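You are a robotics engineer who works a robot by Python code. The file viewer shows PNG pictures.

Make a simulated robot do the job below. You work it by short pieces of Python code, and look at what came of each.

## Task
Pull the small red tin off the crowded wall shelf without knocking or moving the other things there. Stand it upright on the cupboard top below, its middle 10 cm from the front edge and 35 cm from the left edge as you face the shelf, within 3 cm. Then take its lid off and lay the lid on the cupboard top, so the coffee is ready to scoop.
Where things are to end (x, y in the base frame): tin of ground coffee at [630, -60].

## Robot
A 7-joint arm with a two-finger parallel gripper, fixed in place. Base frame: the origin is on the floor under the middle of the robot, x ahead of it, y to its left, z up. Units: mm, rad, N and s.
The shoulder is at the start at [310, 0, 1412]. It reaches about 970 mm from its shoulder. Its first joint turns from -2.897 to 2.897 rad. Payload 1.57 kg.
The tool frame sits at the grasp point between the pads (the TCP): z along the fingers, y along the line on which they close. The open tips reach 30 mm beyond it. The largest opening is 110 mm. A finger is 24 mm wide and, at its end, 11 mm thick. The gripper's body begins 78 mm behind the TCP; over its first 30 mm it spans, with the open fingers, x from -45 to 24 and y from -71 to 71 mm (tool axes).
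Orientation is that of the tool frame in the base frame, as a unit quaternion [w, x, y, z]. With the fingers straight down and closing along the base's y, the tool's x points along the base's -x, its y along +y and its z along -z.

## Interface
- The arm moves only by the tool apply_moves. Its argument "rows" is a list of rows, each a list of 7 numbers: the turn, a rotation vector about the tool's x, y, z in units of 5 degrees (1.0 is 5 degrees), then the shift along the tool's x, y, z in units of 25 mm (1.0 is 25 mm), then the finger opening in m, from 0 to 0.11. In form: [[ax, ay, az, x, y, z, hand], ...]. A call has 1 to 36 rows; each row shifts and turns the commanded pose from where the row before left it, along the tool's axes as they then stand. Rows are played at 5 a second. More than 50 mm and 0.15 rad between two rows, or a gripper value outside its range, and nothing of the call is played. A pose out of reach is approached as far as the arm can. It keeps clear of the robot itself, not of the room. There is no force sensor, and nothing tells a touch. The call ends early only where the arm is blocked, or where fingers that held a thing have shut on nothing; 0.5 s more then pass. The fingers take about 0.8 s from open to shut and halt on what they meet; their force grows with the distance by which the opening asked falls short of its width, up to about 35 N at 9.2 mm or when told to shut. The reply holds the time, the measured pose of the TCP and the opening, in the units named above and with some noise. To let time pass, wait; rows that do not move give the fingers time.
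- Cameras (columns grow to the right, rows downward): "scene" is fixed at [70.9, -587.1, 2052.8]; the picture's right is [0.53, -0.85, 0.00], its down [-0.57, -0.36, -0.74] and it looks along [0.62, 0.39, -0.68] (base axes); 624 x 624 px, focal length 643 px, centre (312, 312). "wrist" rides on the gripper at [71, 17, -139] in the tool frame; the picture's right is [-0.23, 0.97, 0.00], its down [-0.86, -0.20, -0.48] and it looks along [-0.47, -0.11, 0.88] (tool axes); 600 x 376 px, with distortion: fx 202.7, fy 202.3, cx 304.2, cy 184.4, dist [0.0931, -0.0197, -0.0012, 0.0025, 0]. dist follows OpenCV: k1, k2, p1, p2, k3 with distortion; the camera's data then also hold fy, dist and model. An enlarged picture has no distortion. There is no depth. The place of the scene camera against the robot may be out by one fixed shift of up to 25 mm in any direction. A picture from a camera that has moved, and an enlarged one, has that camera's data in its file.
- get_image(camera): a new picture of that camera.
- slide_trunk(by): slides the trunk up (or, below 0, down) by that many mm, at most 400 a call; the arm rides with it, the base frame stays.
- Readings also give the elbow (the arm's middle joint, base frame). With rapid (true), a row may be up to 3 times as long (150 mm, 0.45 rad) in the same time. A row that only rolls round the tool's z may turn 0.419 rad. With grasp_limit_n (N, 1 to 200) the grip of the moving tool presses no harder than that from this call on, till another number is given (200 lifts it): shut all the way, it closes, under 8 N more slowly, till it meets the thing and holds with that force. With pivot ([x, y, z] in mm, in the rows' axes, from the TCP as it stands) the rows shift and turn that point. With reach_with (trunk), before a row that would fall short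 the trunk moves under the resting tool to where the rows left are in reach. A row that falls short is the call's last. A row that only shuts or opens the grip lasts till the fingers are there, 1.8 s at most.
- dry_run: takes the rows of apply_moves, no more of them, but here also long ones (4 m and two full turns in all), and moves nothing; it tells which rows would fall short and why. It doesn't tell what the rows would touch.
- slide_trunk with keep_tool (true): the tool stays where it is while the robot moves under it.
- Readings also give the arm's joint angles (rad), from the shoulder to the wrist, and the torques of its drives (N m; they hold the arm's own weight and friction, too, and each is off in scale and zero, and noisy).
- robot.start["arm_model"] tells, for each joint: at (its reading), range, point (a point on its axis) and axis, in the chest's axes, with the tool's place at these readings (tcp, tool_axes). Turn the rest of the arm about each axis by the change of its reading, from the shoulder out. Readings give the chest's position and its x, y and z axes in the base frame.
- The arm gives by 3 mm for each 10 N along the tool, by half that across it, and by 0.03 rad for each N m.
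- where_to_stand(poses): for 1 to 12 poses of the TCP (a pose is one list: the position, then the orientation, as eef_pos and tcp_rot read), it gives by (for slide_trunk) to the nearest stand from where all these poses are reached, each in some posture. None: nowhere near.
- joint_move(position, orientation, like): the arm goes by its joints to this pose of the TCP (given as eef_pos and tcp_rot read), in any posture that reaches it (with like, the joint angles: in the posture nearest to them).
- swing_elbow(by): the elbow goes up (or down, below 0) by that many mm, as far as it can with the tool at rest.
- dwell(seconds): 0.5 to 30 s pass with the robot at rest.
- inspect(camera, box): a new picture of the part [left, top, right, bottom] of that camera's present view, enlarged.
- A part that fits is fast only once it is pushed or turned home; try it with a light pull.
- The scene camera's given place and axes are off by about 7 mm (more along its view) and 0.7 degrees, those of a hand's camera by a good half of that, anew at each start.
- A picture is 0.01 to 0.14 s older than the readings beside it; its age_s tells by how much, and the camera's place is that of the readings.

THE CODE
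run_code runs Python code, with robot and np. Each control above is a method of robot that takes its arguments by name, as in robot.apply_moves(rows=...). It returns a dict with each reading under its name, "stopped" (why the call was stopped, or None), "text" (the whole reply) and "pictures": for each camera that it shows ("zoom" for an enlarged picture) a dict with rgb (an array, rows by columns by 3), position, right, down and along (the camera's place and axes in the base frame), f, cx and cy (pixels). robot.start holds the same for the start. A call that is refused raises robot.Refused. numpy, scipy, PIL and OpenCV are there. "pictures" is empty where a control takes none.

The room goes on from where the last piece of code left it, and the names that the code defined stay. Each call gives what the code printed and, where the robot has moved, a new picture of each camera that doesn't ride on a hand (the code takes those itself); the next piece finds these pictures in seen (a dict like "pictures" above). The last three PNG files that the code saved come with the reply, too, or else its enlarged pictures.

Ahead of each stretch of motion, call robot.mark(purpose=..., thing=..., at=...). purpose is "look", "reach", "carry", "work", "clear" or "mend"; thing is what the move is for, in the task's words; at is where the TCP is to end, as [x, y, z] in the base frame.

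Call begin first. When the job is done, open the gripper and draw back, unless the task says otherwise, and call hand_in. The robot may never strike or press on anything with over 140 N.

Request:
begin()

```text
The code runs in /workdir/runs/start0.
time: 0.0
eef_pos: [824.7, -131.5, 1498.7]
tcp_rot: [0.001, 0.0, 1.0, 0.0]
finger_gap: 110.1
joint angles: [0.918, 2.016, -1.22, 1.267, 1.93, -2.011, 0.511]
joint torques: [1.3, 21.62, 7.41, -1.1, 0.82, 0.07, 0.07]
elbow: [543.6, -248.1, 1588.4]
trunk travel left (down, up): [-587.0, 23.0]
chest position: [310.7, -0.3, 1410.6]
chest axes: [[1.0, 0.0, -0.0007], [0.0, 1.0, 0.0003], [0.0007, -0.0003, 1.0]]
at 0 s; pictures: scene
```

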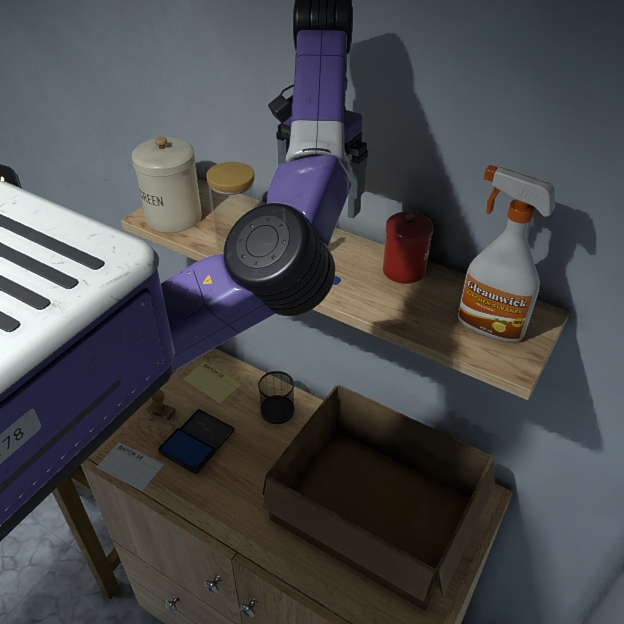

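```python
import json
from PIL import Image
s=robot.start
for k,v in s.items():
    if k not in('pictures','text'): print(k,v)
for c,p in s['pictures'].items(): print(c,{k:v for k,v in p.items() if k!='rgb'})
w=robot.get_image(camera='wrist')
print(w['text'])
p=w['pictures']['wrist']; print({k:v for k,v in p.items() if k!='rgb'})
W0=p
Image.fromarray(p['rgb']).resize((1200,752),Image.LANCZOS).save('w0.png')
z=robot.inspect(camera='scene',box=[340,170,480,310]); Z0=z['pictures']['zoom']
print({k:v for k,v in Z0.items() if k!='rgb'},Z0['rgb'].shape)
Image.fromarray(Z0['rgb']).save('z0.png')
z=robot.inspect(camera='scene',box=[60,320,364,624]); Z1=z['pictures']['zoom']
Image.fromarray(Z1['rgb']).save('z1.png')
```

```text
stopped None
time 0.0
eef_pos [824.7, -131.5, 1498.7]
tcp_rot [0.001, 0.0, 1.0, 0.0]
finger_gap 110.1
joint angles [0.918, 2.016, -1.22, 1.267, 1.93, -2.011, 0.511]
joint torques [1.3, 21.62, 7.41, -1.1, 0.82, 0.07, 0.07]
elbow [543.6, -248.1, 1588.4]
trunk travel left (down, up) [-587.0, 23.0]
chest position [310.7, -0.3, 1410.6]
chest axes [[1.0, 0.0, -0.0007], [0.0, 1.0, 0.0003], [0.0007, -0.0003, 1.0]]
arm_model {'at': [0.91752, 2.0162, -1.21911, 1.26781, 1.93033, -2.0101, 0.51191], 'range': [[-2.86234, 2.86234], [-1.46608, 2.16421], [-2.56563, 2.56563], [0.03491, 2.56563], [-2.86234, 2.86234], [-2.00713, 2.00713], [-3.00197, 3.00197]], 'point': [[-1.0, 0.5, 101.0], [-0.9, 0.5, 1.0], [61.8, -81.5, 50.4], [233.2, -246.7, 177.4], [331.0, -232.5, 235.7], [512.6, -130.5, 333.6], [512.6, -130.5, 263.6]], 'axis': [[0.0007, -0.0003, -1.0], [-0.7941, -0.6078, -0.0003], [0.5482, -0.7165, 0.4314], [-0.5199, 0.1121, 0.8468], [0.7888, 0.4434, 0.4256], [0.4897, -0.8719, 0.0006], [0.0007, -0.0003, -1.0]], 'slides': [False, False, False, False, False, False, False],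 'tcp': [512.7, -130.6, 90.6], 'tool_axes': [[-1.0, 0.0001, -0.0007], [0.0001, 1.0, -0.0003], [0.0007, -0.0003, -1.0]]}
scene {'position': array([  70.9, -587.1, 2052.8]), 'right': array([ 0.5298, -0.8481,  0.    ]), 'down': array([-0.5733, -0.3581, -0.737 ]), 'along': array([ 0.625 ,  0.3904, -0.6759]), 'f': 643.4, 'cx': 312.0, 'cy': 312.0, 'age_s': 0.091}
wrist {'position': array([ 754. , -113.9, 1639.2]), 'right': array([ 0.2268,  0.9739, -0.    ]), 'down': array([ 0.8547, -0.1991,  0.4795]), 'along': array([ 0.4669, -0.1087, -0.8776]), 'f': 202.7, 'cx': 304.2, 'cy': 184.4, 'fy': 202.3, 'dist': array([ 0.0931, -0.0197, -0.0012,  0.0025,  0.    ]), 'model': 'radial', 'age_s': 0.043}
taken
{'position': array([ 754. , -113.9, 1639.2]), 'right': array([ 0.2268,  0.9739, -0.    ]), 'down': array([ 0.8547, -0.1991,  0.4795]), 'along': array([ 0.4669, -0.1087, -0.8776]), 'f': 202.7, 'cx': 304.2, 'cy': 184.4, 'fy': 202.3, 'dist': array([ 0.0931, -0.0197, -0.0012,  0.0025,  0.    ]), 'model': 'radial', 'age_s': 0.043}
{'position': array([  70.9, -587.1, 2052.8]), 'right': array([ 0.5298, -0.8481,  0.    ]), 'down': array([-0.5733, -0.3581, -0.737 ]), 'along': array([ 0.625 ,  0.3904, -0.6759]), 'f': 2867.9, 'cx': -124.8, 'cy': 632.9, 'age_s': 0.091} (624, 624, 3)
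at 0 s; pictures: w0.png, z0.png, z1.png
```

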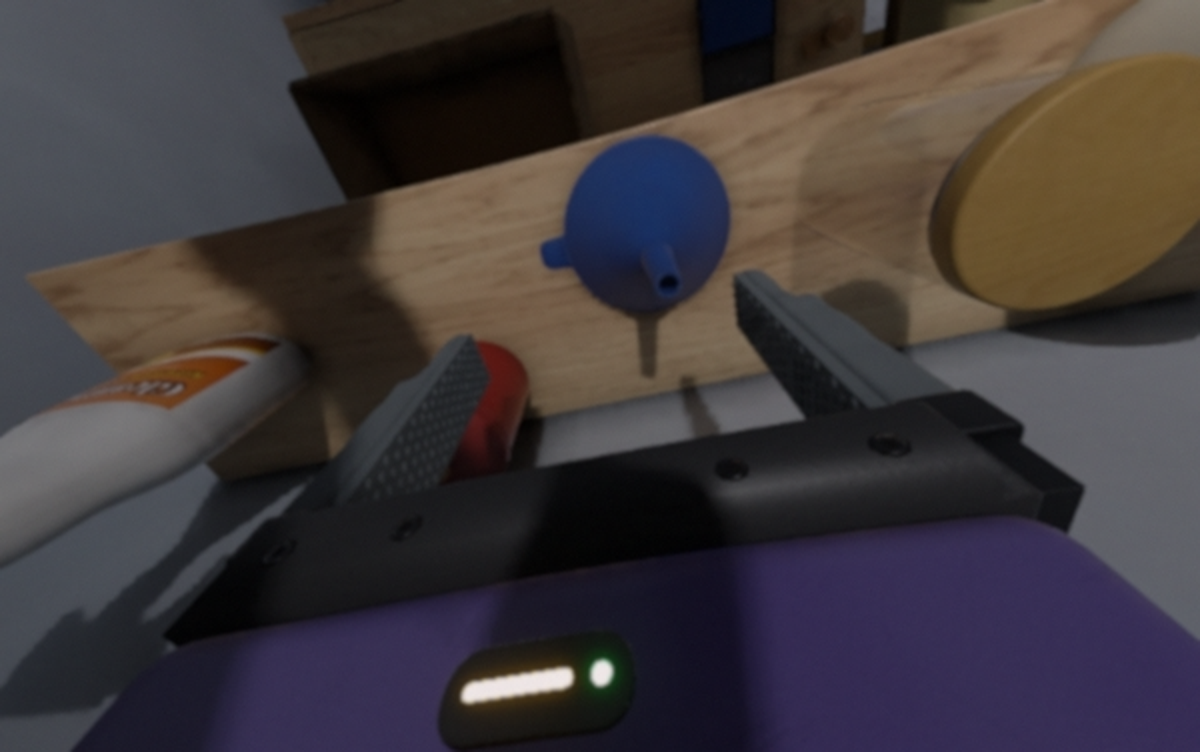

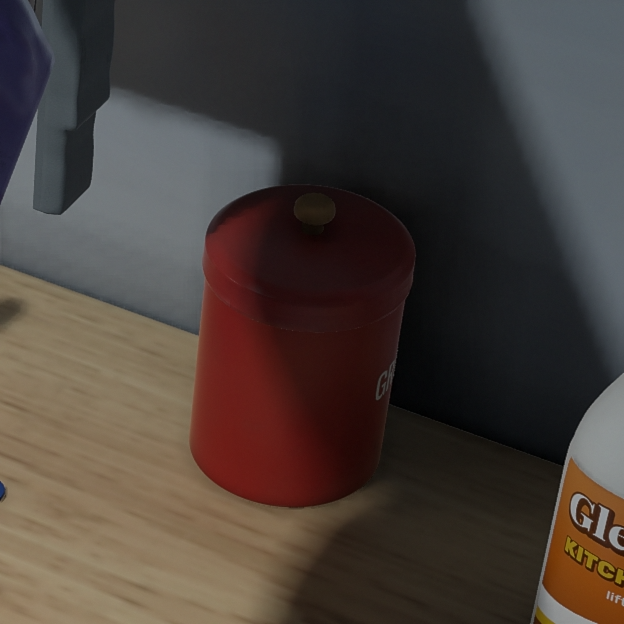

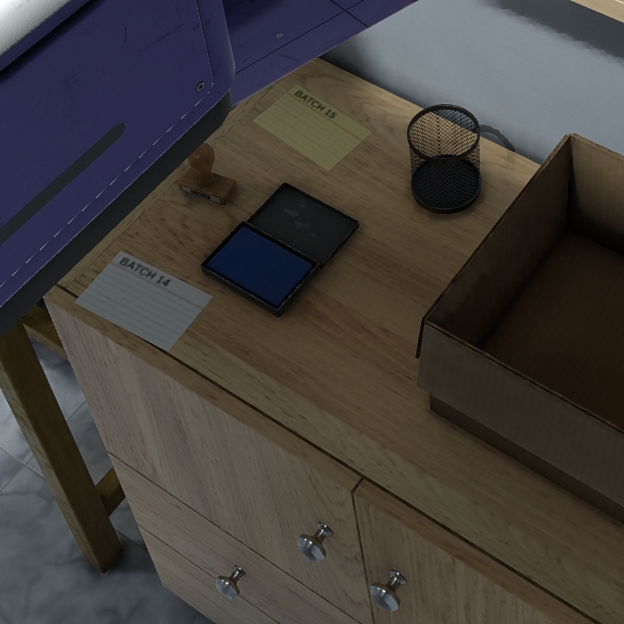

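```python
import cv2
from scipy.spatial.transform import Rotation as Rot
np.set_printoptions(precision=3,suppress=True)
def ray(p,u,v):
    if 'dist' in p and p['dist'] is not None:
        K=np.array([[p['f'],0,p['cx']],[0,p['fy'],p['cy']],[0,0,1]])
        x,y=cv2.undistortPointsIter(np.array([[[u,v]]],float),K,np.array(p['dist']),None,None,(3,100,1e-9))[0,0]
    else: x,y=(u-p['cx'])/p['f'],(v-p['cy'])/p['f']
    d=np.array(p['along'])+x*np.array(p['right'])+y*np.array(p['down'])
    return np.array(p['position'],float),d/np.linalg.norm(d)
def onz(p,u,v,z):
    o,d=ray(p,u,v); return o+d*(z-o[2])/d[2]
def proj(p,X):
    X=np.atleast_2d(np.array(X,float))-p['position']
    c=np.stack([X@p['right'],X@p['down'],X@p['along']],1)
    if 'dist' in p and p['dist'] is not None:
        K=np.array([[p['f'],0,p['cx']],[0,p['fy'],p['cy']],[0,0,1]])
        return cv2.projectPoints(c,np.zeros(3),np.zeros(3),K,np.array(p['dist']))[0][:,0]
    return c[:,:2]/c[:,2:]*p['f']+[p['cx'],p['cy']]
def tri(*rs):
    A=0;b=0
    for o,d in rs:
        M=np.eye(3)-np.outer(d,d);A=A+M;b=b+M@o
    X=np.linalg.solve(A,b)
    return X,[round(float(np.linalg.norm(np.cross(X-o,d))),1) for o,d in rs]
S0=s['pictures']['scene']
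print('shelf FR',tri(ray(S0,531,393),ray(W0,14,137.5)))
print('shelf BR',tri(ray(S0,569,311),ray(W0,110,240)))
print('funnel tab',tri(ray(S0,340,281),ray(W0,271,127)))
def zoom(cam,box,name=None,gain=1):
    z=robot.inspect(camera=cam,box=box)['pictures']['zoom']
    if name:
        im=z['rgb']
        if gain!=1: im=(255*(im/255.)**(1/gain)).astype(np.uint8)
        Image.fromarray(im).save(name)
    return z
Wa=zoom('wrist',[280,0,480,125],'a.png',1.8)
Wb=zoom('wrist',[120,0,320,125],'b.png',1.8)
Z2=zoom('scene',[240,330,534,624],'c.png',1.4)
print(Wa['rgb'].shape,{k:v for k,v in Wa.items() if k!='rgb'})
```

```text
shelf FR (array([ 752.545, -533.412, 1335.43 ]), [2.1, 2.1])
shelf BR (array([ 949.712, -531.333, 1340.497]), [3.4, 3.4])
funnel tab (array([ 811.028, -177.251, 1348.233]), [3.5, 3.5])
(377, 600, 3) {'position': array([ 754. , -113.9, 1639.2]), 'right': array([ 0.227,  0.974, -0.   ]), 'down': array([ 0.855, -0.199,  0.479]), 'along': array([ 0.467, -0.109, -0.878]), 'f': 643.1, 'cx': 76.2, 'cy': 552.9, 'age_s': 0.043}
at 0 s; pictures: a.png, b.png, c.png
```

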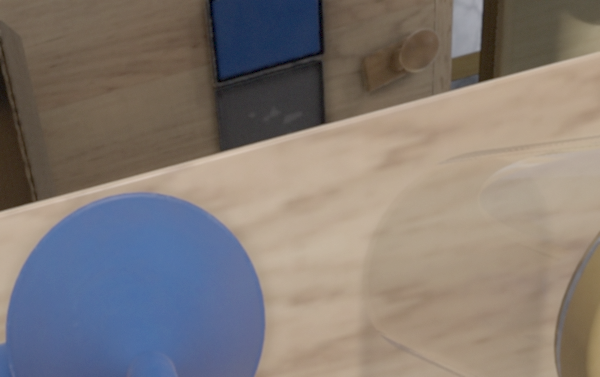

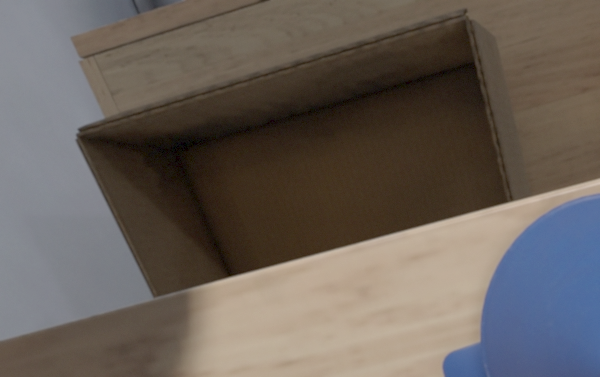

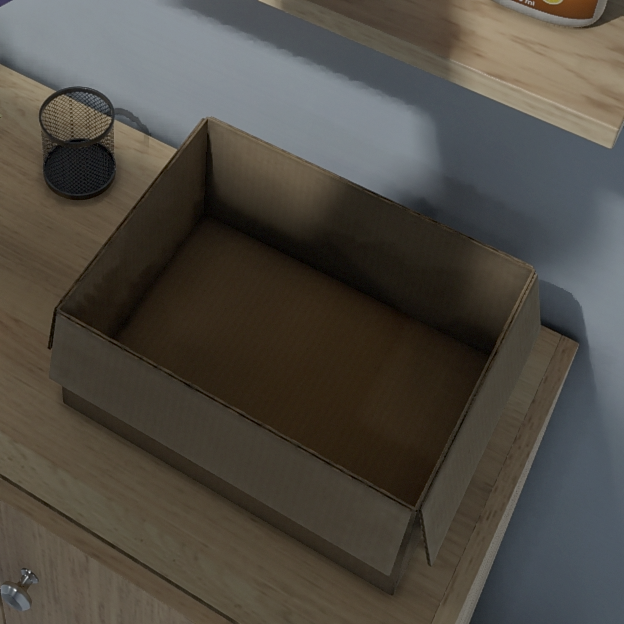

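```python
print('box FL',tri(ray(Z2,58,309),ray(Wb,466,14)))
print('box FR',tri(ray(Z2,417,511),ray(Wb,79,133)))
print('pad R hinge',tri(ray(Z1,316,264),ray(Wa,219,80)))
print('pad L hinge',tri(ray(Z1,244,225),ray(Wa,321,53)))
print('stamp',tri(ray(Z1,201,157),ray(Wa,418,50)))
for z in (880,900,920):
    print(z,'FL',onz(Z1,45,294,z),'BL',onz(Z1,318,58,z),'BR',onz(Z2,578,344,z),'mid front',onz(Z1,354,490,z))
for z in (1330,1338,1345):
    print(z,'tin bottom L,R,front',onz(Z0,190,442,z),onz(Z0,381,455,z),onz(Z0,285,506,z), onz(S0,122,221,z),onz(S0,531,393,z),onz(S0,569,311,z))
```

```text
box FL (array([ 612.852, -148.908,  995.897]), [0.5, 0.5])
box FR (array([ 613.668, -495.774,  988.205]), [1.7, 1.7])
pad R hinge (array([681.607,  50.872, 851.458]), [2.4, 2.4])
pad L hinge (array([682.14 , 153.238, 847.745]), [3.4, 3.4])
stamp (array([704.286, 225.526, 896.577]), [4.6, 4.6])
880 FL [486.4   254.773 880.   ] BL [909.144 227.338 880.   ] BR [ 907.813 -552.355  880.   ] mid front [ 486.553 -149.094  880.   ]
900 FL [479.314 240.416 900.   ] BL [894.849 213.45  900.   ] BR [ 893.541 -552.948  900.   ] mid front [ 479.465 -156.563  900.   ]
920 FL [472.229 226.06  920.   ] BL [880.554 199.561 920.   ] BR [ 879.269 -553.54   920.   ] mid front [ 472.376 -164.033  920.   ]
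1330 tin bottom L,R,front [ 902.636 -216.795 1330.   ] [ 935.716 -285.404 1330.   ] [ 886.715 -266.808 1330.   ] [ 765.846  287.219 1330.   ] [ 760.295 -533.839 1330.   ] [ 968.049 -531.193 1330.   ]
1338 tin bottom L,R,front [ 893.43  -220.894 1338.   ] [ 926.144 -288.743 1338.   ] [ 877.685 -270.353 1338.   ] [ 758.155  277.542 1338.   ] [ 752.665 -534.429 1338.   ] [ 958.12  -531.811 1338.   ]
1345 tin bottom L,R,front [ 885.375 -224.48  1345.   ] [ 917.769 -291.665 1345.   ] [ 869.785 -273.455 1345.   ] [ 751.424  269.074 1345.   ] [ 745.988 -534.944 1345.   ] [ 949.431 -532.353 1345.   ]
at 0 s; pictures: none, as the robot has not moved
```

```python
from scipy.optimize import least_squares
Zt=zoom('scene',[356,195,460,299],'a.png',1.7)
Wf=zoom('wrist',[200,50,400,250],'b.png',1.4)
def Rp(th,yaw=0):
    th=np.radians(th)
    z=np.array([np.sin(th),0,-np.cos(th)]);y=np.array([0,1.,0]);x=np.cross(y,z)
    return Rot.from_euler('z',yaw,degrees=True)*Rot.from_matrix(np.stack([x,y,z],1))
def q(R):
    a=R.as_quat();return [float(a[3]),float(a[0]),float(a[1]),float(a[2])]
def Rq(a): return Rot.from_quat([a[1],a[2],a[3],a[0]])
for th in (40,50,60):
    print(th,robot.where_to_stand(poses=[[905,-256,1390]+q(Rp(th)),[810,-256,1480]+q(Rp(th)),[660,-200,1420]+q(Rp(th))])['text'])
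    print(th,robot.where_to_stand(poses=[[630,-60,885]+q(Rp(th))])['text'])
print(robot.where_to_stand(poses=[[630,-60,950]+q(Rp(0)),[740,-45,865]+q(Rp(0))])['text'])
print('funnel base',onz(W0,324,68,1340),onz(W0,283,112,1340),onz(W0,365,108,1340),onz(W0,322,156,1340))
for z in(1420,1440,1460):print(onz(W0,334,143,z))
print('spray',onz(S0,459,320,1338),onz(S0,524,336,1338),onz(S0,490,338,1338))
for z in(1560,1580,1600):print(onz(S0,485,172,z),onz(S0,520,208,z-40))
```

```text
40 by: 0.0
40 by: 0.0
50 by: 0.0
50 by: 0.0
60 by: -100.0
60 by: 0.0
by: 0.0
funnel base [ 756.857  -89.313 1340.   ] [ 794.423 -153.702 1340.   ] [ 815.773  -42.947 1340.   ] [ 870.291 -112.529 1340.   ]
[ 827.367  -97.312 1420.   ]
[ 820.673  -98.825 1440.   ]
[ 813.979 -100.339 1460.   ]
spray [ 841.891 -386.579 1338.   ] [ 861.705 -487.923 1338.   ] [ 828.974 -443.977 1338.   ]
[ 923.758 -357.416 1560.   ] [ 921.573 -420.488 1520.   ]
[ 889.146 -366.737 1580.   ] [ 889.641 -426.742 1540.   ]
[ 854.533 -376.059 1600.   ] [ 857.708 -432.996 1560.   ]
at 0 s; pictures: scene, a.png, b.png
```

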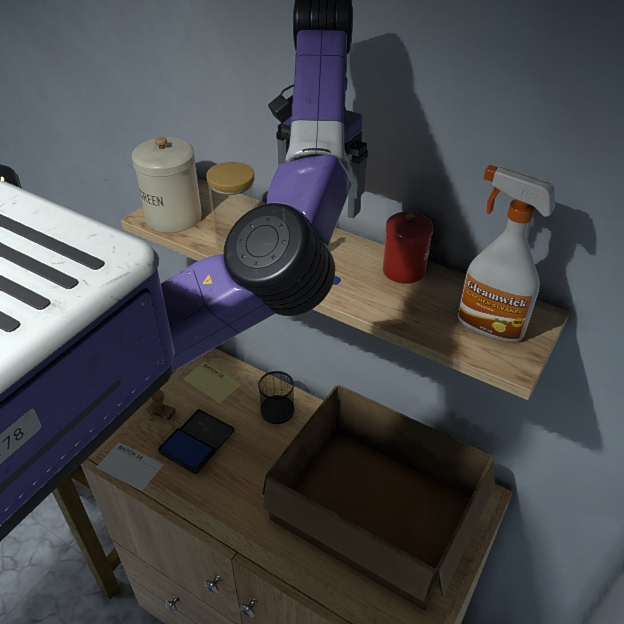

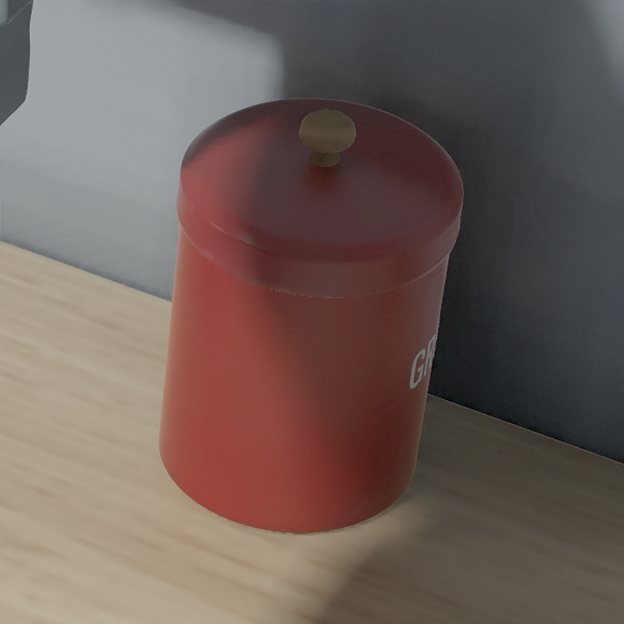

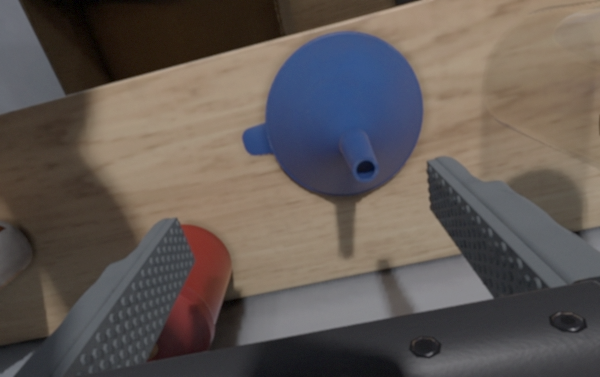

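```python
def fitc(p,pts,z):
    P=np.array([onz(p,u,v,z)[:2] for u,v in pts])
    r=least_squares(lambda a:np.linalg.norm(P-a[:2],axis=1)-a[2],[*P.mean(0)+[20,0],35])
    return r.x,np.abs(r.fun).max()
bot=[(160,450),(172,478),(200,507),(240,526),(295,533),(345,526),(385,508),(410,482)]
print('bottom',fitc(Zt,bot,1338))
lidlow=[(177,212),(190,241),(220,269),(270,291),(330,297),(385,291),(425,272),(452,247)]
for z in (1410,1415,1420,1425,1430):print(z,fitc(Zt,lidlow,z))
lidtop=[(181,172),(200,135),(250,107),(310,98),(370,107),(420,130),(455,165),(463,195)]
for z in (1425,1430,1435,1440):print(z,fitc(Zt,lidtop,z))
for z in (1445,1450,1455,1460):print(z,onz(Zt,327.5,131,z),np.linalg.norm(onz(Zt,299,131,z)-onz(Zt,356,131,z)))
print('wrist bottom',[onz(Wf,u,v,1338) for u,v in[(185,225),(205,230),(222,244),(231,264)]])
print('wall',onz(Wf,230,299,1338),onz(Wf,440,255,1338),'front',onz(Wf,100,87,1338),onz(Wf,400,7,1338))

AM=s['arm_model']
def fk(j,r):
    pts=[np.array(a,float) for a in AM['point']]+[np.array(AM['tcp'],float)]
    ax=[np.array(a,float) for a in AM['axis']]
    T=np.array(AM['tool_axes']).T
    for i in range(7):
        R=Rot.from_rotvec(ax[i]/np.linalg.norm(ax[i])*(j[i]-AM['at'][i])).as_matrix()
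        for k in range(i+1,8): pts[k]=pts[i]+R@(pts[k]-pts[i])
        for k in range(i+1,7): ax[k]=R@ax[k]
        T=R@T
    return np.array(pts)+np.array(r['chest position']),T
from scipy.interpolate import PchipInterpolator, CubicSpline
from scipy.spatial.transform import Slerp
def plan(p0,R0,g0,wps,step=25,rstep=0.1,ease=True):
    # wps: (pos,R,grip mm); smooth path through them
    P=np.array([p0]+[w[0] for w in wps],float);Rs=Rot.concatenate([R0]+[w[1] for w in wps]);G=np.array([g0]+[w[2] for w in wps],float)
    L=[0]
    for i in range(len(wps)):
        L.append(L[-1]+max(np.linalg.norm(P[i+1]-P[i])/step,(Rs[i].inv()*Rs[i+1]).magnitude()/rstep,1e-3))
    L=np.array(L);n=int(np.ceil(L[-1]))+(2 if ease else 0)
    w=np.ones(n)
    if ease and n>=4: w[0]=w[-1]=0.35;w[1]=w[-2]=0.75
    t=np.minimum(np.cumsum(w)/w.sum()*L[-1],L[-1])
    f=PchipInterpolator(L,P);sl=Slerp(L,Rs)
    rows=[];poses=[];pp=np.array(p0,float);RR=R0
    for tt in t:
        pn=f(tt);Rn=sl(tt)
        rv=(RR.inv()*Rn).as_rotvec()/np.radians(5);d=RR.inv().apply(pn-pp)/25
        rows.append([float(a) for a in [*rv,*d,min(0.11,np.interp(tt,L,G)/1000)]]);poses.append((pn,Rn));pp=pn;RR=Rn
    return rows,poses
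def show(r):
    for k in ('stopped','time','eef_pos','tcp_rot','finger_gap','joint angles','joint torques','elbow','chest position'): print(k,r.get(k))
cur=s
P0=np.array(s['eef_pos']);R0=Rq(s['tcp_rot'])
TH=50
G=np.array([908,-256,1385.]);zt=Rp(TH).apply([0,0,1])
pre=G-135*zt;print(pre)
rows,poses=plan(P0,R0,110,[([812,-150,1520],Rp(12),110),([797,-215,1508],Rp(35),110),(pre,Rp(TH),110)])
for p_,R_ in poses: print(p_, p_+R_.apply([12,60,30]))
print(robot.dry_run(rows=rows)['text'])
r2,_=plan(pre,Rp(TH),110,[(G,Rp(TH),110)])
d=robot.dry_run(rows=rows+r2);print(d)
```

```text
bottom (array([ 909.963, -253.951,   36.959]), np.float64(0.6893099767376327))
1410 (array([ 927.658, -247.192,   39.507]), np.float64(0.610222743594619))
1415 (array([ 920.993, -249.836,   39.2  ]), np.float64(0.605476143184454))
1420 (array([ 914.329, -252.479,   38.893]), np.float64(0.6007295417318801))
1425 (array([ 907.665, -255.123,   38.586]), np.float64(0.5959829403485912))
1430 (array([ 901.001, -257.767,   38.278]), np.float64(0.5912363384483896))
1425 (array([ 925.046, -248.626,   39.293]), np.float64(0.6559817088921207))
1430 (array([ 918.244, -251.321,   38.98 ]), np.float64(0.6507572622300799))
1435 (array([ 911.441, -254.017,   38.667]), np.float64(0.6455328157209905))
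1440 (array([ 904.638, -256.713,   38.354]), np.float64(0.6403083684315618))
1445 [ 918.932 -251.06  1445.   ] 15.829122289680202
1450 [ 911.956 -253.825 1450.   ] 15.698905752252694
1455 [ 904.979 -256.589 1455.   ] 15.56868921482528
1460 [ 898.003 -259.354 1460.   ] 15.43847267739799
wrist bottom [array([ 866.467, -247.068, 1338.   ]), array([ 874.737, -232.22 , 1338.   ]), array([ 890.82 , -222.549, 1338.   ]), array([ 911.809, -221.367, 1338.   ])]
wall [ 947.991 -234.465 1338.   ] [ 944.844  -38.866 1338.   ] front [ 750.883 -265.662 1338.   ] [ 750.923  -51.43  1338.   ]
[ 804.584 -256.    1471.776]
[ 822.422 -133.775 1503.614] [ 811.482  -73.775 1473.211]
[ 817.763 -139.561 1513.228] [ 809.008  -79.561 1482.126]
[ 812.421 -149.036 1519.942] [ 806.644  -89.036 1488.152]
[ 807.704 -161.285 1519.33 ] [ 804.956 -101.285 1487.136]
[ 803.022 -176.617 1517.201] [ 803.329 -116.617 1484.892]
[ 799.22  -193.365 1513.868] [ 802.579 -133.365 1481.732]
[ 797.155 -209.849 1509.591] [ 803.535 -149.849 1477.917]
[ 797.472 -224.988 1502.925] [ 806.817 -164.988 1471.995]
[ 799.857 -239.837 1489.964] [ 812.083 -179.837 1460.055]
[ 802.857 -250.875 1477.759] [ 817.173 -190.875 1448.793]
[ 804.584 -256.    1471.776] [ 819.852 -196.    1443.3  ]
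every row is in reach
{'stopped': None, 'text': 'every row is in reach', 'every row is in reach': '', 'pictures': {}}
at 0 s; pictures: scene
```

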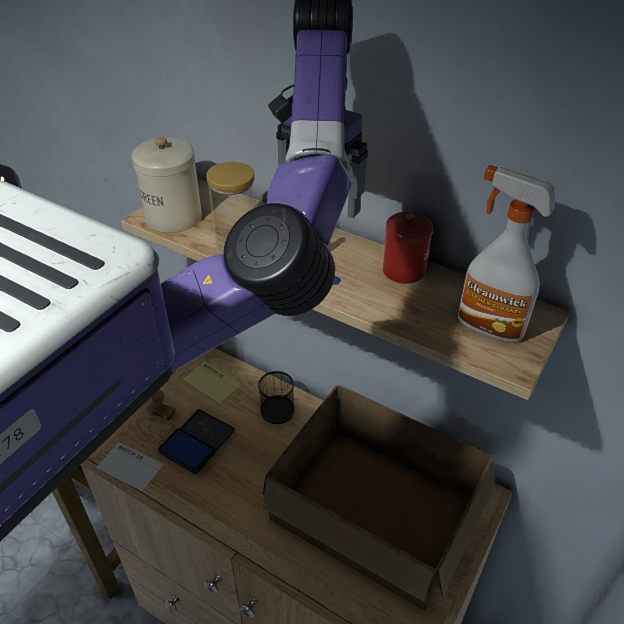

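```python
def longrows(p0,R0,wps):
    rows=[];pp=np.array(p0,float);RR=R0
    for pn,Rn,g in wps:
        pn=np.array(pn,float)
        rows.append([float(a) for a in [*((RR.inv()*Rn).as_rotvec()/np.radians(5)),*(RR.inv().apply(pn-pp)/25),g/1000]]);pp=pn;RR=Rn
    return rows
for th in (35,40,45,50,55):
    R=Rp(th);zt=R.apply([0,0,1])
    w=[([812,-150,1520],Rp(12),110),(G-135*zt,R,110),(G,R,110),(G+[-15,0,18],R,110),([690,-256,1405],R,110),([670,-220,1250],R,110),([640,-70,1100],R,110),([630,-58,1000],R,110),([630,-58,882],R,110),(np.array([630,-58,882])-60*zt,R,110),([630,-58,950],R,110),([630,-58,1000],R,110)]
    print(th,robot.dry_run(rows=longrows(P0,R0,w))['text'])
```

```text
35 would fall short: row 7, 8, 9, 10, 11, 12 (row 7: joint 4 at its end (1 is at the shoulder); short by 162.0 mm and 0.0 rad; another posture of the arm reaches the last pose; with reach_with the robot looks for a place from which the rows are in reach)
40 would fall short: row 7, 8, 9, 10, 11, 12 (row 7: joint 4 at its end (1 is at the shoulder); short by 183.0 mm and 0.0 rad; another posture of the arm reaches the last pose; with reach_with the robot looks for a place from which the rows are in reach)
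45 would fall short: row 7, 8, 9, 10, 11, 12 (row 7: joint 4 at its end (1 is at the shoulder); short by 202.0 mm and 0.0 rad; another posture of the arm reaches the last pose; with reach_with the robot looks for a place from which the rows are in reach)
50 would fall short: row 7, 8, 9, 10, 11, 12 (row 7: joint 4 at its end (1 is at the shoulder); short by 215.0 mm and 0.0 rad; another posture of the arm reaches the last pose; with reach_with the robot looks for a place from which the rows are in reach)
55 would fall short: row 6, 7, 8, 9, 10, 11, 12 (row 6: joint 4 at its end (1 is at the shoulder); short by 31.0 mm and 0.0 rad; another posture of the arm reaches the last pose; with reach_with the robot looks for a place from which the rows are in reach)
at 0 s; pictures: scene
```

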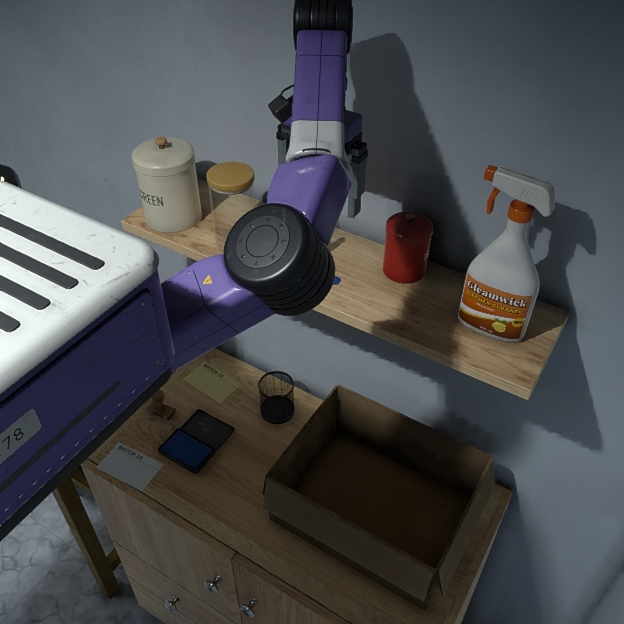

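```python
TH=45;R=Rp(TH);zt=R.apply([0,0,1]);G=np.array([907,-256,1383.]);pre=G-130*zt
w=[([812,-150,1520],Rp(12),110),(pre,R,110),(G,R,110),(G+[-15,0,18],R,110),([680,-256,1405],R,110),([680,-240,1220],R,110),([715,-150,1100],R,110),([722,-55,1065],R,110),([660,-55,980],R,110),([630,-55,920],R,110),([630,-55,880],R,110),([590,-55,930],R,110),([600,-55,1000],Rp(20),110),([630,-55,1010],Rp(0),110),([630,-55,970],Rp(0),110),([740,-40,1010],Rp(0),110),([740,-40,880],Rp(0),110)]
t=robot.dry_run(rows=longrows(P0,R0,w))['text'];print(t)
if t.startswith('every'):
    rows,poses=plan(P0,R0,110,[([814,-150,1520],Rp(11),110),([804,-215,1508],Rp(32),110),(pre,R,110)])
    robot.mark(purpose='reach',thing='small red tin',at=[float(a) for a in G])
    cur=robot.apply_moves(rows=rows);show(cur)
    W1=robot.get_image(camera='wrist')['pictures']['wrist']
    Image.fromarray(W1['rgb']).resize((1200,752),Image.LANCZOS).save('a.png')
    c=proj(W1,[907,-256,1395])[0];print(c)
    W1z=zoom('wrist',[int(c[0]-104),int(c[1]-65),int(c[0]+104),int(c[1]+65)],'b.png',1.5)
```

```text
would fall short: row 10, 11, 12, 13 (row 10: joint 3 at its end (1 is at the shoulder); short by 19.0 mm and 0.0 rad; another posture of the arm reaches the last pose; with reach_with the robot looks for a place from which the rows are in reach)
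at 0 s; pictures: scene
```

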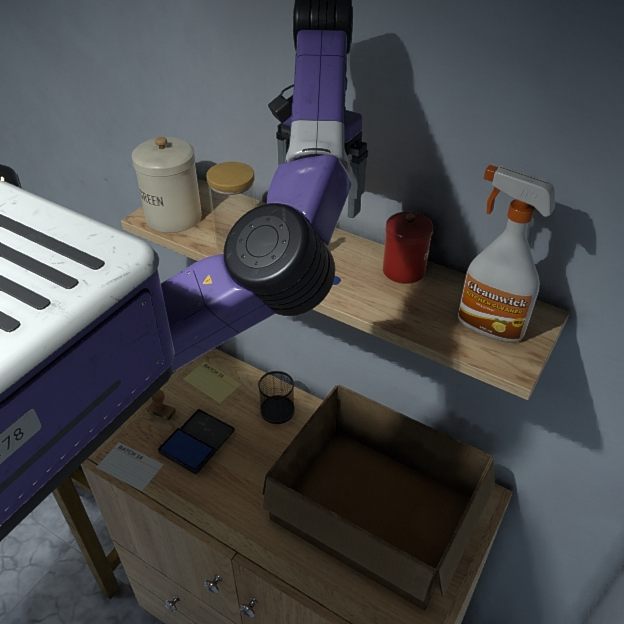

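```python
lo=np.array(AM['range'])[:,0];hi=np.array(AM['range'])[:,1]
def ik(p,R,j0,r,wreg=3):
    j0=np.clip(j0,lo+1e-3,hi-1e-3)
    def f(j):
        pts,T=fk(j,r)
        return np.r_[pts[-1]-p,300*(Rot.from_matrix(T)*R.inv()).as_rotvec(),wreg*(j-j0)]
    o=least_squares(f,j0,bounds=(lo,hi),max_nfev=30);return o.x,np.linalg.norm(o.fun[:6])
j=np.array(s['joint angles'])
for p_,R_,g_ in w:
    j,e=ik(np.array(p_,float),R_,j,s);print(p_,j,round(e,1),fk(j,s)[0][3].round())
for th in (35,40,45):
  for yaw in (-25,0,15):
    R=Rp(th);zt=R.apply([0,0,1]);Ry=Rp(th,yaw)
    w2=[([812,-150,1520],Rp(12),110),(G-130*zt,R,110),(G,R,110),(G+[-15,0,18],R,110),([680,-256,1405],R,110),([680,-240,1220],R,110),([715,-150,1100],R,110),([722,-55,1065],R,110),([660,-55,980],Ry,110),([630,-55,920],Ry,110),([630,-55,880],Ry,110),([630,-55,950],Ry,110),([630,-55,1000],Rp(20,yaw),110),([630,-55,1010],Rp(0,yaw),110),([630,-55,970],Rp(0,yaw),110),([740,-40,1010],Rp(0,yaw),110),([740,-40,880],Rp(0,yaw),110)]
    print(th,yaw,robot.dry_run(rows=longrows(P0,R0,w2))['text'][:150])
```

```text
[812, -150, 1520] [ 1.08   1.999 -1.089  1.457  1.874 -1.879  0.543] 0.0 [ 500. -284. 1586.]
[ 815.076 -256.    1474.924] [ 1.446  1.625 -0.94   1.9    1.476 -1.447  0.466] 0.0 [ 387. -373. 1455.]
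[ 907. -256. 1383.] [ 1.296  1.514 -1.123  1.766  1.268 -1.306  0.431] 0.0 [ 446. -358. 1406.]
[ 892. -256. 1401.] [ 1.321  1.536 -1.093  1.793  1.303 -1.334  0.439] 0.0 [ 437. -362. 1416.]
[680, -256, 1405] [ 1.779  1.422 -0.904  2.306  1.534 -1.472  0.483] 0.0 [ 260. -379. 1378.]
[680, -240, 1220] [ 1.951  1.071 -1.376  2.469  1.082 -1.343  0.375] 0.0 [ 219. -328. 1235.]
[715, -150, 1100] [ 1.921  0.826 -1.795  2.473  0.569 -1.309  0.452] 0.1 [ 250. -271. 1147.]
[722, -55, 1065] [ 1.824  0.665 -2.002  2.499  0.243 -1.412  0.57 ] 0.0 [ 288. -224. 1102.]
[660, -55, 980] [ 2.084  0.829 -2.446  2.445  0.014 -1.099  0.71 ] 0.1 [ 203. -240. 1132.]
[630, -55, 920] [ 1.934  0.972 -2.566  2.329 -0.171 -0.966  1.035] 9.6 [ 224. -285. 1170.]
[630, -55, 880] [ 1.933  0.925 -2.566  2.212 -0.163 -0.889  1.017] 20.2 [ 228. -274. 1157.]
[590, -55, 930] [ 2.054  1.008 -2.566  2.412 -0.044 -0.96   0.889] 33.6 [ 186. -280. 1181.]
[600, -55, 1000] [ 1.698  1.025 -2.161  2.561  0.521 -1.541  0.942] 0.1 [ 301. -317. 1196.]
[630, -55, 1010] [ 1.374  1.043 -1.824  2.313  1.017 -1.753  0.956] 0.0 [ 410. -311. 1211.]
[630, -55, 970] [ 1.396  1.013 -1.918  2.251  0.932 -1.68   0.919] 0.0 [ 400. -306. 1199.]
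[740, -40, 1010] [ 1.088  1.088 -1.657  1.979  1.094 -1.686  0.885] 0.0 [ 500. -280. 1232.]
[740, -40, 880] [ 1.095  0.953 -1.841  1.755  0.912 -1.463  0.784] 0.0 [ 482. -254. 1183.]
35 -25 every row is in reach
35 0 every row is in reach
35 15 every row is in reach
40 -25 every row is in reach
40 0 would fall short: row 11 (row 11: joint 3 at its end (1 is at the shoulder); short by 21.0 mm and 0.0 rad; another posture of the arm reaches the last
40 15 every row is in reach
45 -25 would fall short: row 10, 11, 12 (row 10: joint 3 at its end (1 is at the shoulder); short by 7.0 mm and 0.0 rad; another posture of the arm reaches t
45 0 would fall short: row 10, 11, 12 (row 10: joint 3 at its end (1 is at the shoulder); short by 19.0 mm and 0.0 rad; another posture of the arm reaches 
45 15 would fall short: row 11 (row 11: joint 3 at its end (1 is at the shoulder); short by 6.0 mm and 0.0 rad; another posture of the arm reaches the last
at 0 s; pictures: scene
```

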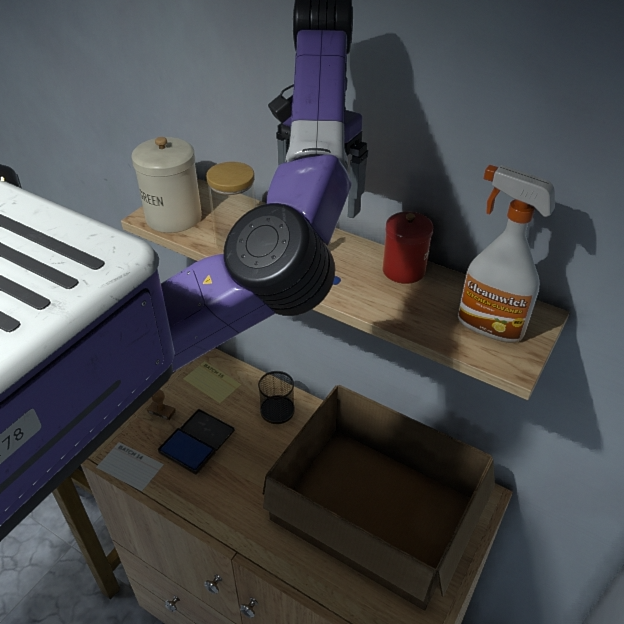

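```python
TH=35;R=Rp(TH);zt=R.apply([0,0,1]);G=np.array([906,-256,1384.]);pre=G-135*zt;print(pre)
rows,poses=plan(P0,R0,110,[([820,-152,1520],Rp(9),110),([818,-220,1515],Rp(26),110),(pre,R,110)],step=22)
t=robot.dry_run(rows=rows)['text'];print(t)
if t.startswith('every'):
    robot.mark(purpose='reach',thing='small red tin',at=[float(a) for a in G])
    cur=robot.apply_moves(rows=rows);show(cur)
    W1=robot.get_image(camera='wrist')['pictures']['wrist']
    Image.fromarray(W1['rgb']).resize((1200,752),Image.LANCZOS).save('a.png')
    c=proj(W1,[907,-256,1395])[0];print(c)
    W1z=zoom('wrist',[int(c[0]-104),int(c[1]-65),int(c[0]+104),int(c[1]+65)],'b.png',1.5)
```

```text
[ 828.567 -256.    1494.586]
every row is in reach
stopped None
time 2.9
eef_pos [827.7, -255.9, 1496.4]
tcp_rot [0.299, 0.0, 0.954, -0.001]
finger_gap 110.1
joint angles [1.34, 1.765, -0.96, 1.679, 1.6, -1.588, 0.407]
joint torques [0.69, 21.15, 8.93, -0.71, 0.52, 0.74, 0.0]
elbow [427.5, -351.5, 1504.7]
chest position [310.5, -0.7, 1410.1]
[304.603 140.297]
at 3 s; pictures: scene, a.png, b.png
```

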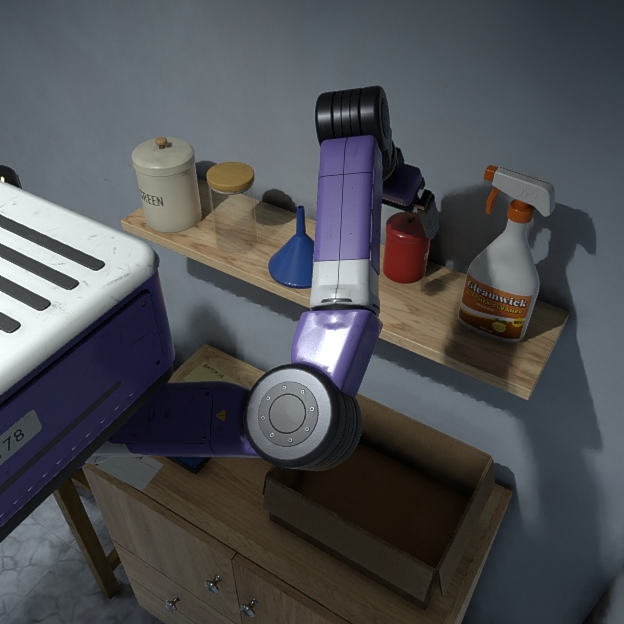

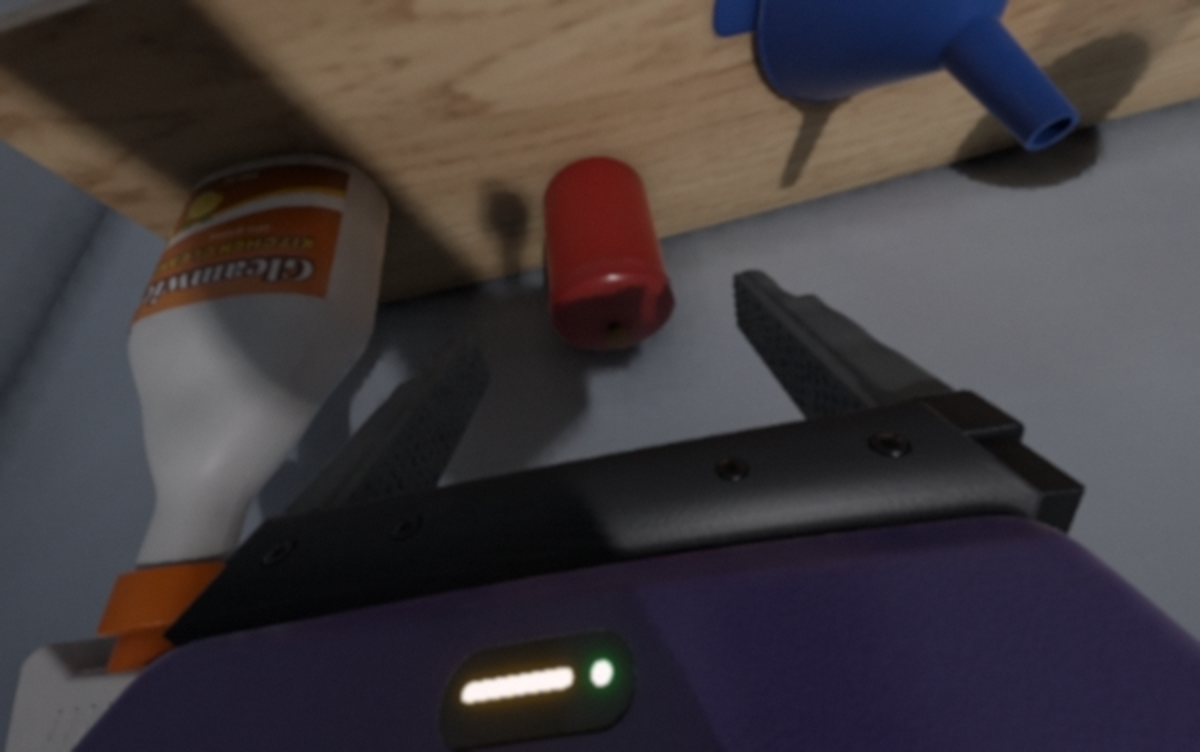

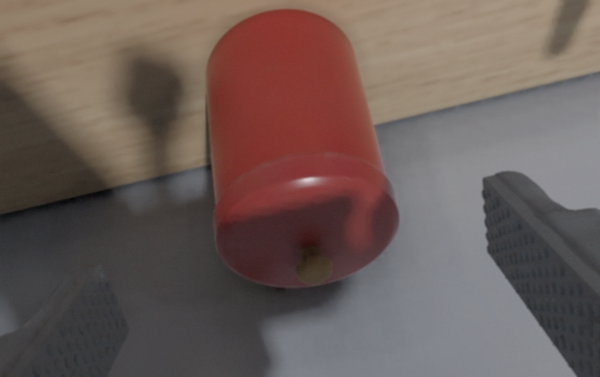

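```python
print('knob',tri(ray(Zt,327.5,131),ray(W1z,314,270)))
b=[(207,70),(215,46),(235,26),(260,13),(290,9),(320,15),(340,28),(351,45)]
for z in(1330,1338,1345):print(z,fitc(W1z,b,z))
lt=[(216,240),(228,265),(255,282),(285,288),(345,277),(378,257),(396,230),(398,212)]
for z in(1428,1436,1443):print(z,fitc(W1z,lt,z))
print('spout',tri(ray(Wf,366,170),ray(W1,526,65)),tri(ray(Wf,366,170),ray(seen['scene'],301,207)))
# fingers check
Rc=Rq(cur['tcp_rot']);Pc=np.array(cur['eef_pos'])
print(proj(W1z,[Pc+Rc.apply(a) for a in([12,55,30],[-12,55,30],[12,-55,30],[-12,-55,30])]))
```

```text
knob (array([ 906.8  , -255.766, 1446.907]), [5.6, 5.6])
1330 (array([ 901.615, -256.822,   37.201]), np.float64(0.23984732027262368))
1338 (array([ 894.638, -256.218,   35.969]), np.float64(0.2319053555164885))
1345 (array([ 888.533, -255.69 ,   34.891]), np.float64(0.22495613689470417))
1428 (array([ 902.562, -257.171,   38.555]), np.float64(1.092888804390853))
1436 (array([ 890.771, -256.137,   36.407]), np.float64(1.032003631702679))
1443 (array([ 880.453, -255.231,   34.528]), np.float64(0.9787291056968996))
spout (array([ 813.53 ,  -98.819, 1455.922]), [1.5, 1.5]) (array([ 810.451, -102.148, 1472.58 ]), [1.7, 1.7])
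[[474.425 177.412]
 [481.67  252.882]
 [114.618 257.921]
 [142.06  324.207]]
at 3 s; pictures: none, as the robot has not moved
```

```python
G=np.array([901,-256.7,1377.])
cmdP,cmdR=pre.copy(),R
def go(wps,g0,extra=[],check=True,**kw):
    global cmdP,cmdR,cur
    pk={k:kw.pop(k) for k in('step','rstep','ease') if k in kw}
    rows,poses=plan(cmdP,cmdR,g0,wps,**pk)
    rows=rows+[[0,0,0,0,0,0,g/1000] for g in extra]
    t=robot.dry_run(rows=rows)['text']
    if not t.startswith('every'):
        print('NOT MOVED',len(rows),t);return False
    cur=robot.apply_moves(rows=rows,**kw);cmdP,cmdR=poses[-1];show(cur);print('cmd',cmdP,len(rows));return cur['stopped'] is None
def wpic(name='a.png',gam=1.3):
    p=robot.get_image(camera='wrist')['pictures']['wrist']
    Image.fromarray((255*(p['rgb']/255.)**(1/gam)).astype(np.uint8)).resize((1200,752),Image.LANCZOS).save(name);return p
robot.mark(purpose='reach',thing='small red tin',at=[float(a) for a in G])
go([(G-65*zt,R,104),(G,R,100)],110,extra=[0],step=20,grasp_limit_n=22)
W2=wpic()
Zg=zoom('scene',[340,170,480,310],'b.png',1.5)
```

```text
stopped None
time 6.6
eef_pos [900.0, -255.7, 1378.9]
tcp_rot [0.301, 0.0, 0.954, 0.0]
finger_gap 72.4
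joint angles [1.248, 1.607, -1.154, 1.658, 1.403, -1.421, 0.4]
joint torques [0.95, 21.8, 9.09, 0.96, 0.55, 0.6, 0.03]
elbow [465.9, -351.4, 1441.8]
chest position [310.6, -0.7, 1410.2]
cmd [ 901.  -256.7 1377. ] 10
at 7 s; pictures: scene, a.png, b.png
```

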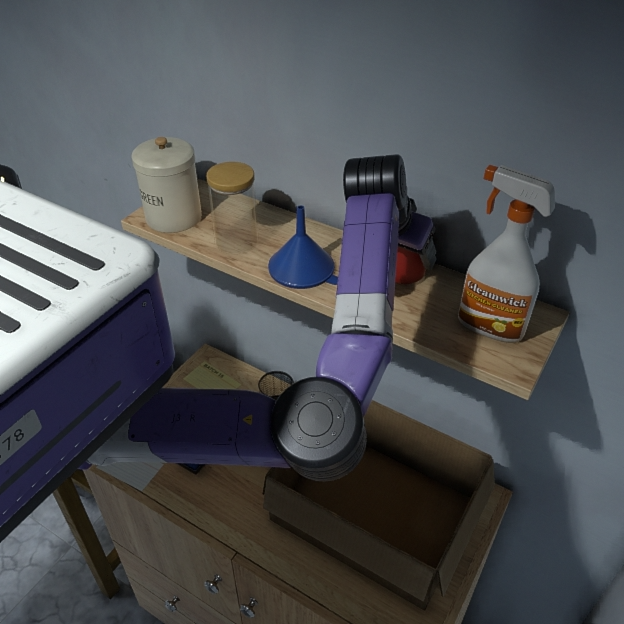

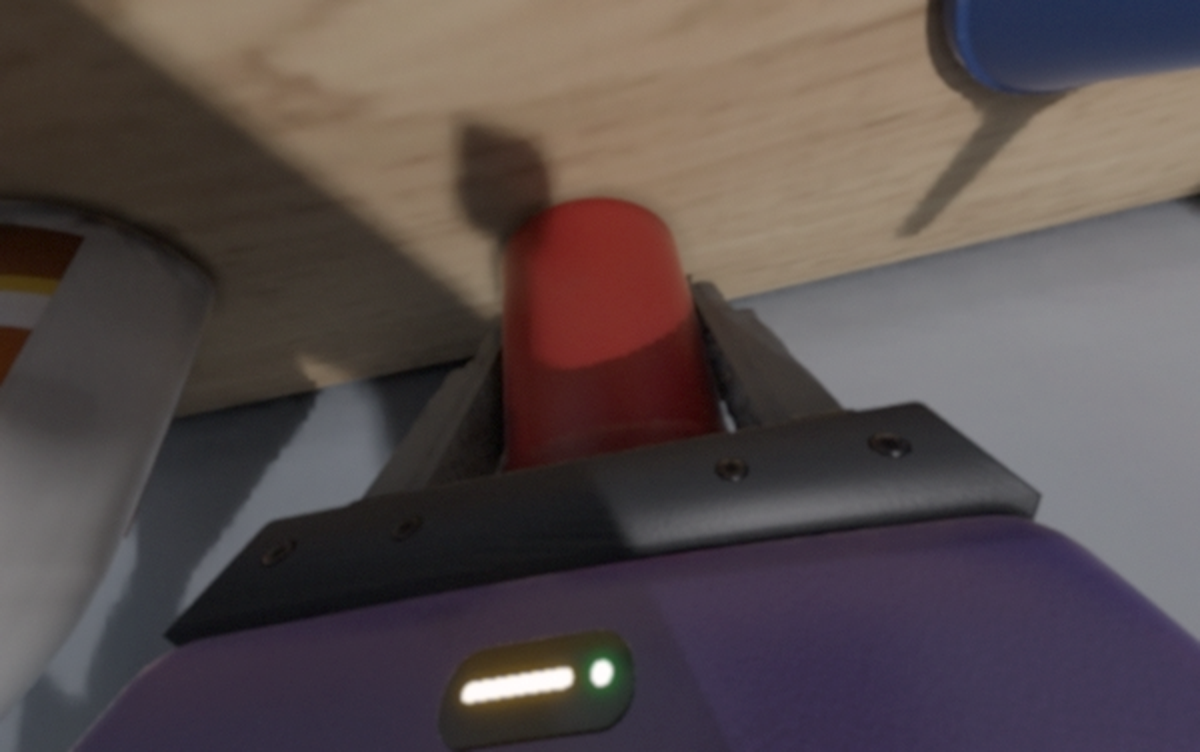

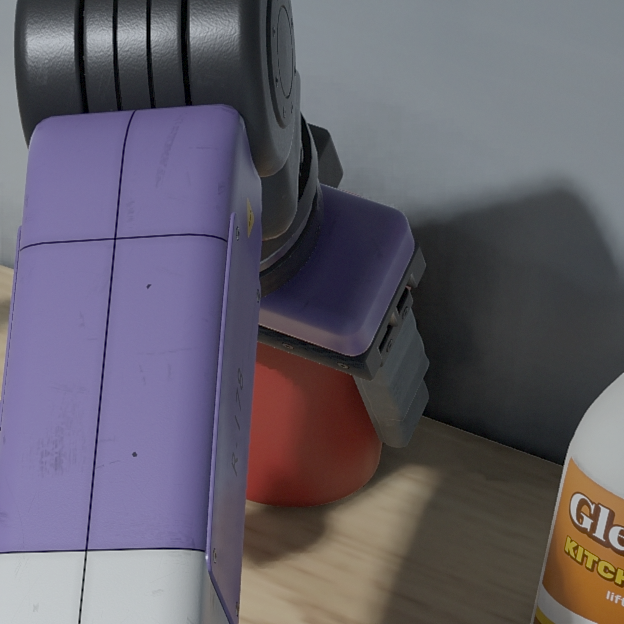

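```python
W2z=zoom('wrist',[200,80,408,210],'c.png',1.3);gr=cur
robot.mark(purpose='carry',thing='small red tin',at=[630,-58,880])
ok=go([([888,-256.7,1397],R,0),([790,-256,1404],R,0),([700,-256,1400],R,0),([672,-254,1340],R,0),([672,-240,1220],R,0),([695,-160,1110],R,0),([695,-62,1068],R,0),([660,-55,1000],R,0),([635,-55,945],R,0)],0,step=30)
W3=wpic()
```

```text
stopped None
time 13.6
eef_pos [633.7, -53.5, 947.5]
tcp_rot [0.301, -0.001, 0.954, 0.001]
finger_gap 72.4
joint angles [1.934, 0.906, -2.419, 2.426, 0.115, -1.211, 0.819]
joint torques [1.13, 10.33, 5.5, 8.89, 0.3, 0.67, 0.0]
elbow [233.8, -272.5, 1151.4]
chest position [310.2, -0.2, 1410.4]
cmd [635. -55. 945.] 29
at 14 s; pictures: scene, c.png, a.png
```

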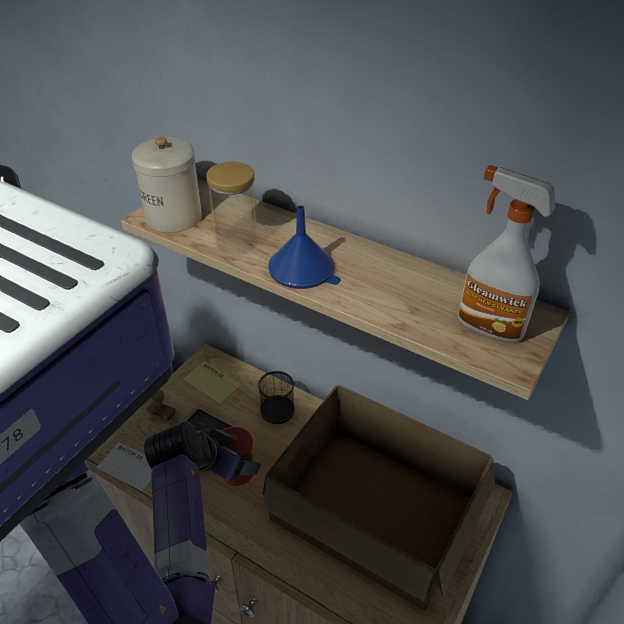

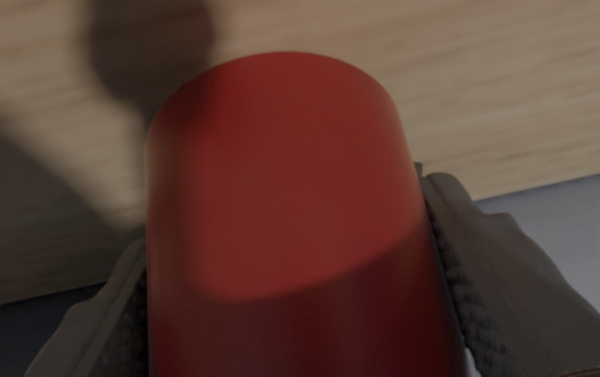

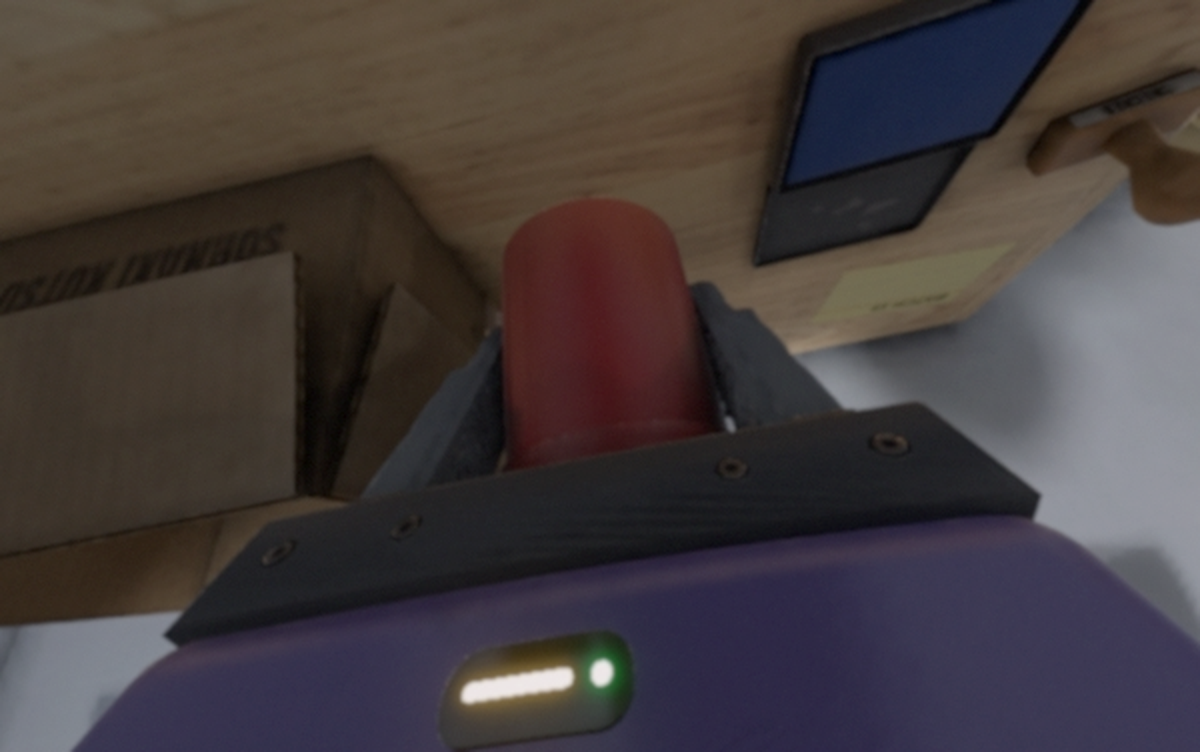

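```python
h3=cur
W3a=zoom('wrist',[350,0,590,170],'a.png',1.8)
W3b=zoom('wrist',[40,60,360,270],'b.png',1.8)
Z3=zoom('scene',[140,335,340,535],'c.png',1.6)
print(W3a['rgb'].shape,W3b['rgb'].shape)
b=[(148,135),(165,103),(200,74),(240,57),(285,51),(330,57),(370,76),(394,104)]
for z in(1326,1331,1336):print(z,fitc(W2z,b,z))
```

```text
(377, 600, 3) (377, 600, 3)
1326 (array([ 907.822, -257.933,   39.067]), np.float64(0.14165765604617775))
1331 (array([ 902.073, -257.18 ,   37.513]), np.float64(0.13602289045415006))
1336 (array([ 896.324, -256.427,   35.959]), np.float64(0.13038814462073134))
at 14 s; pictures: a.png, b.png, c.png
```

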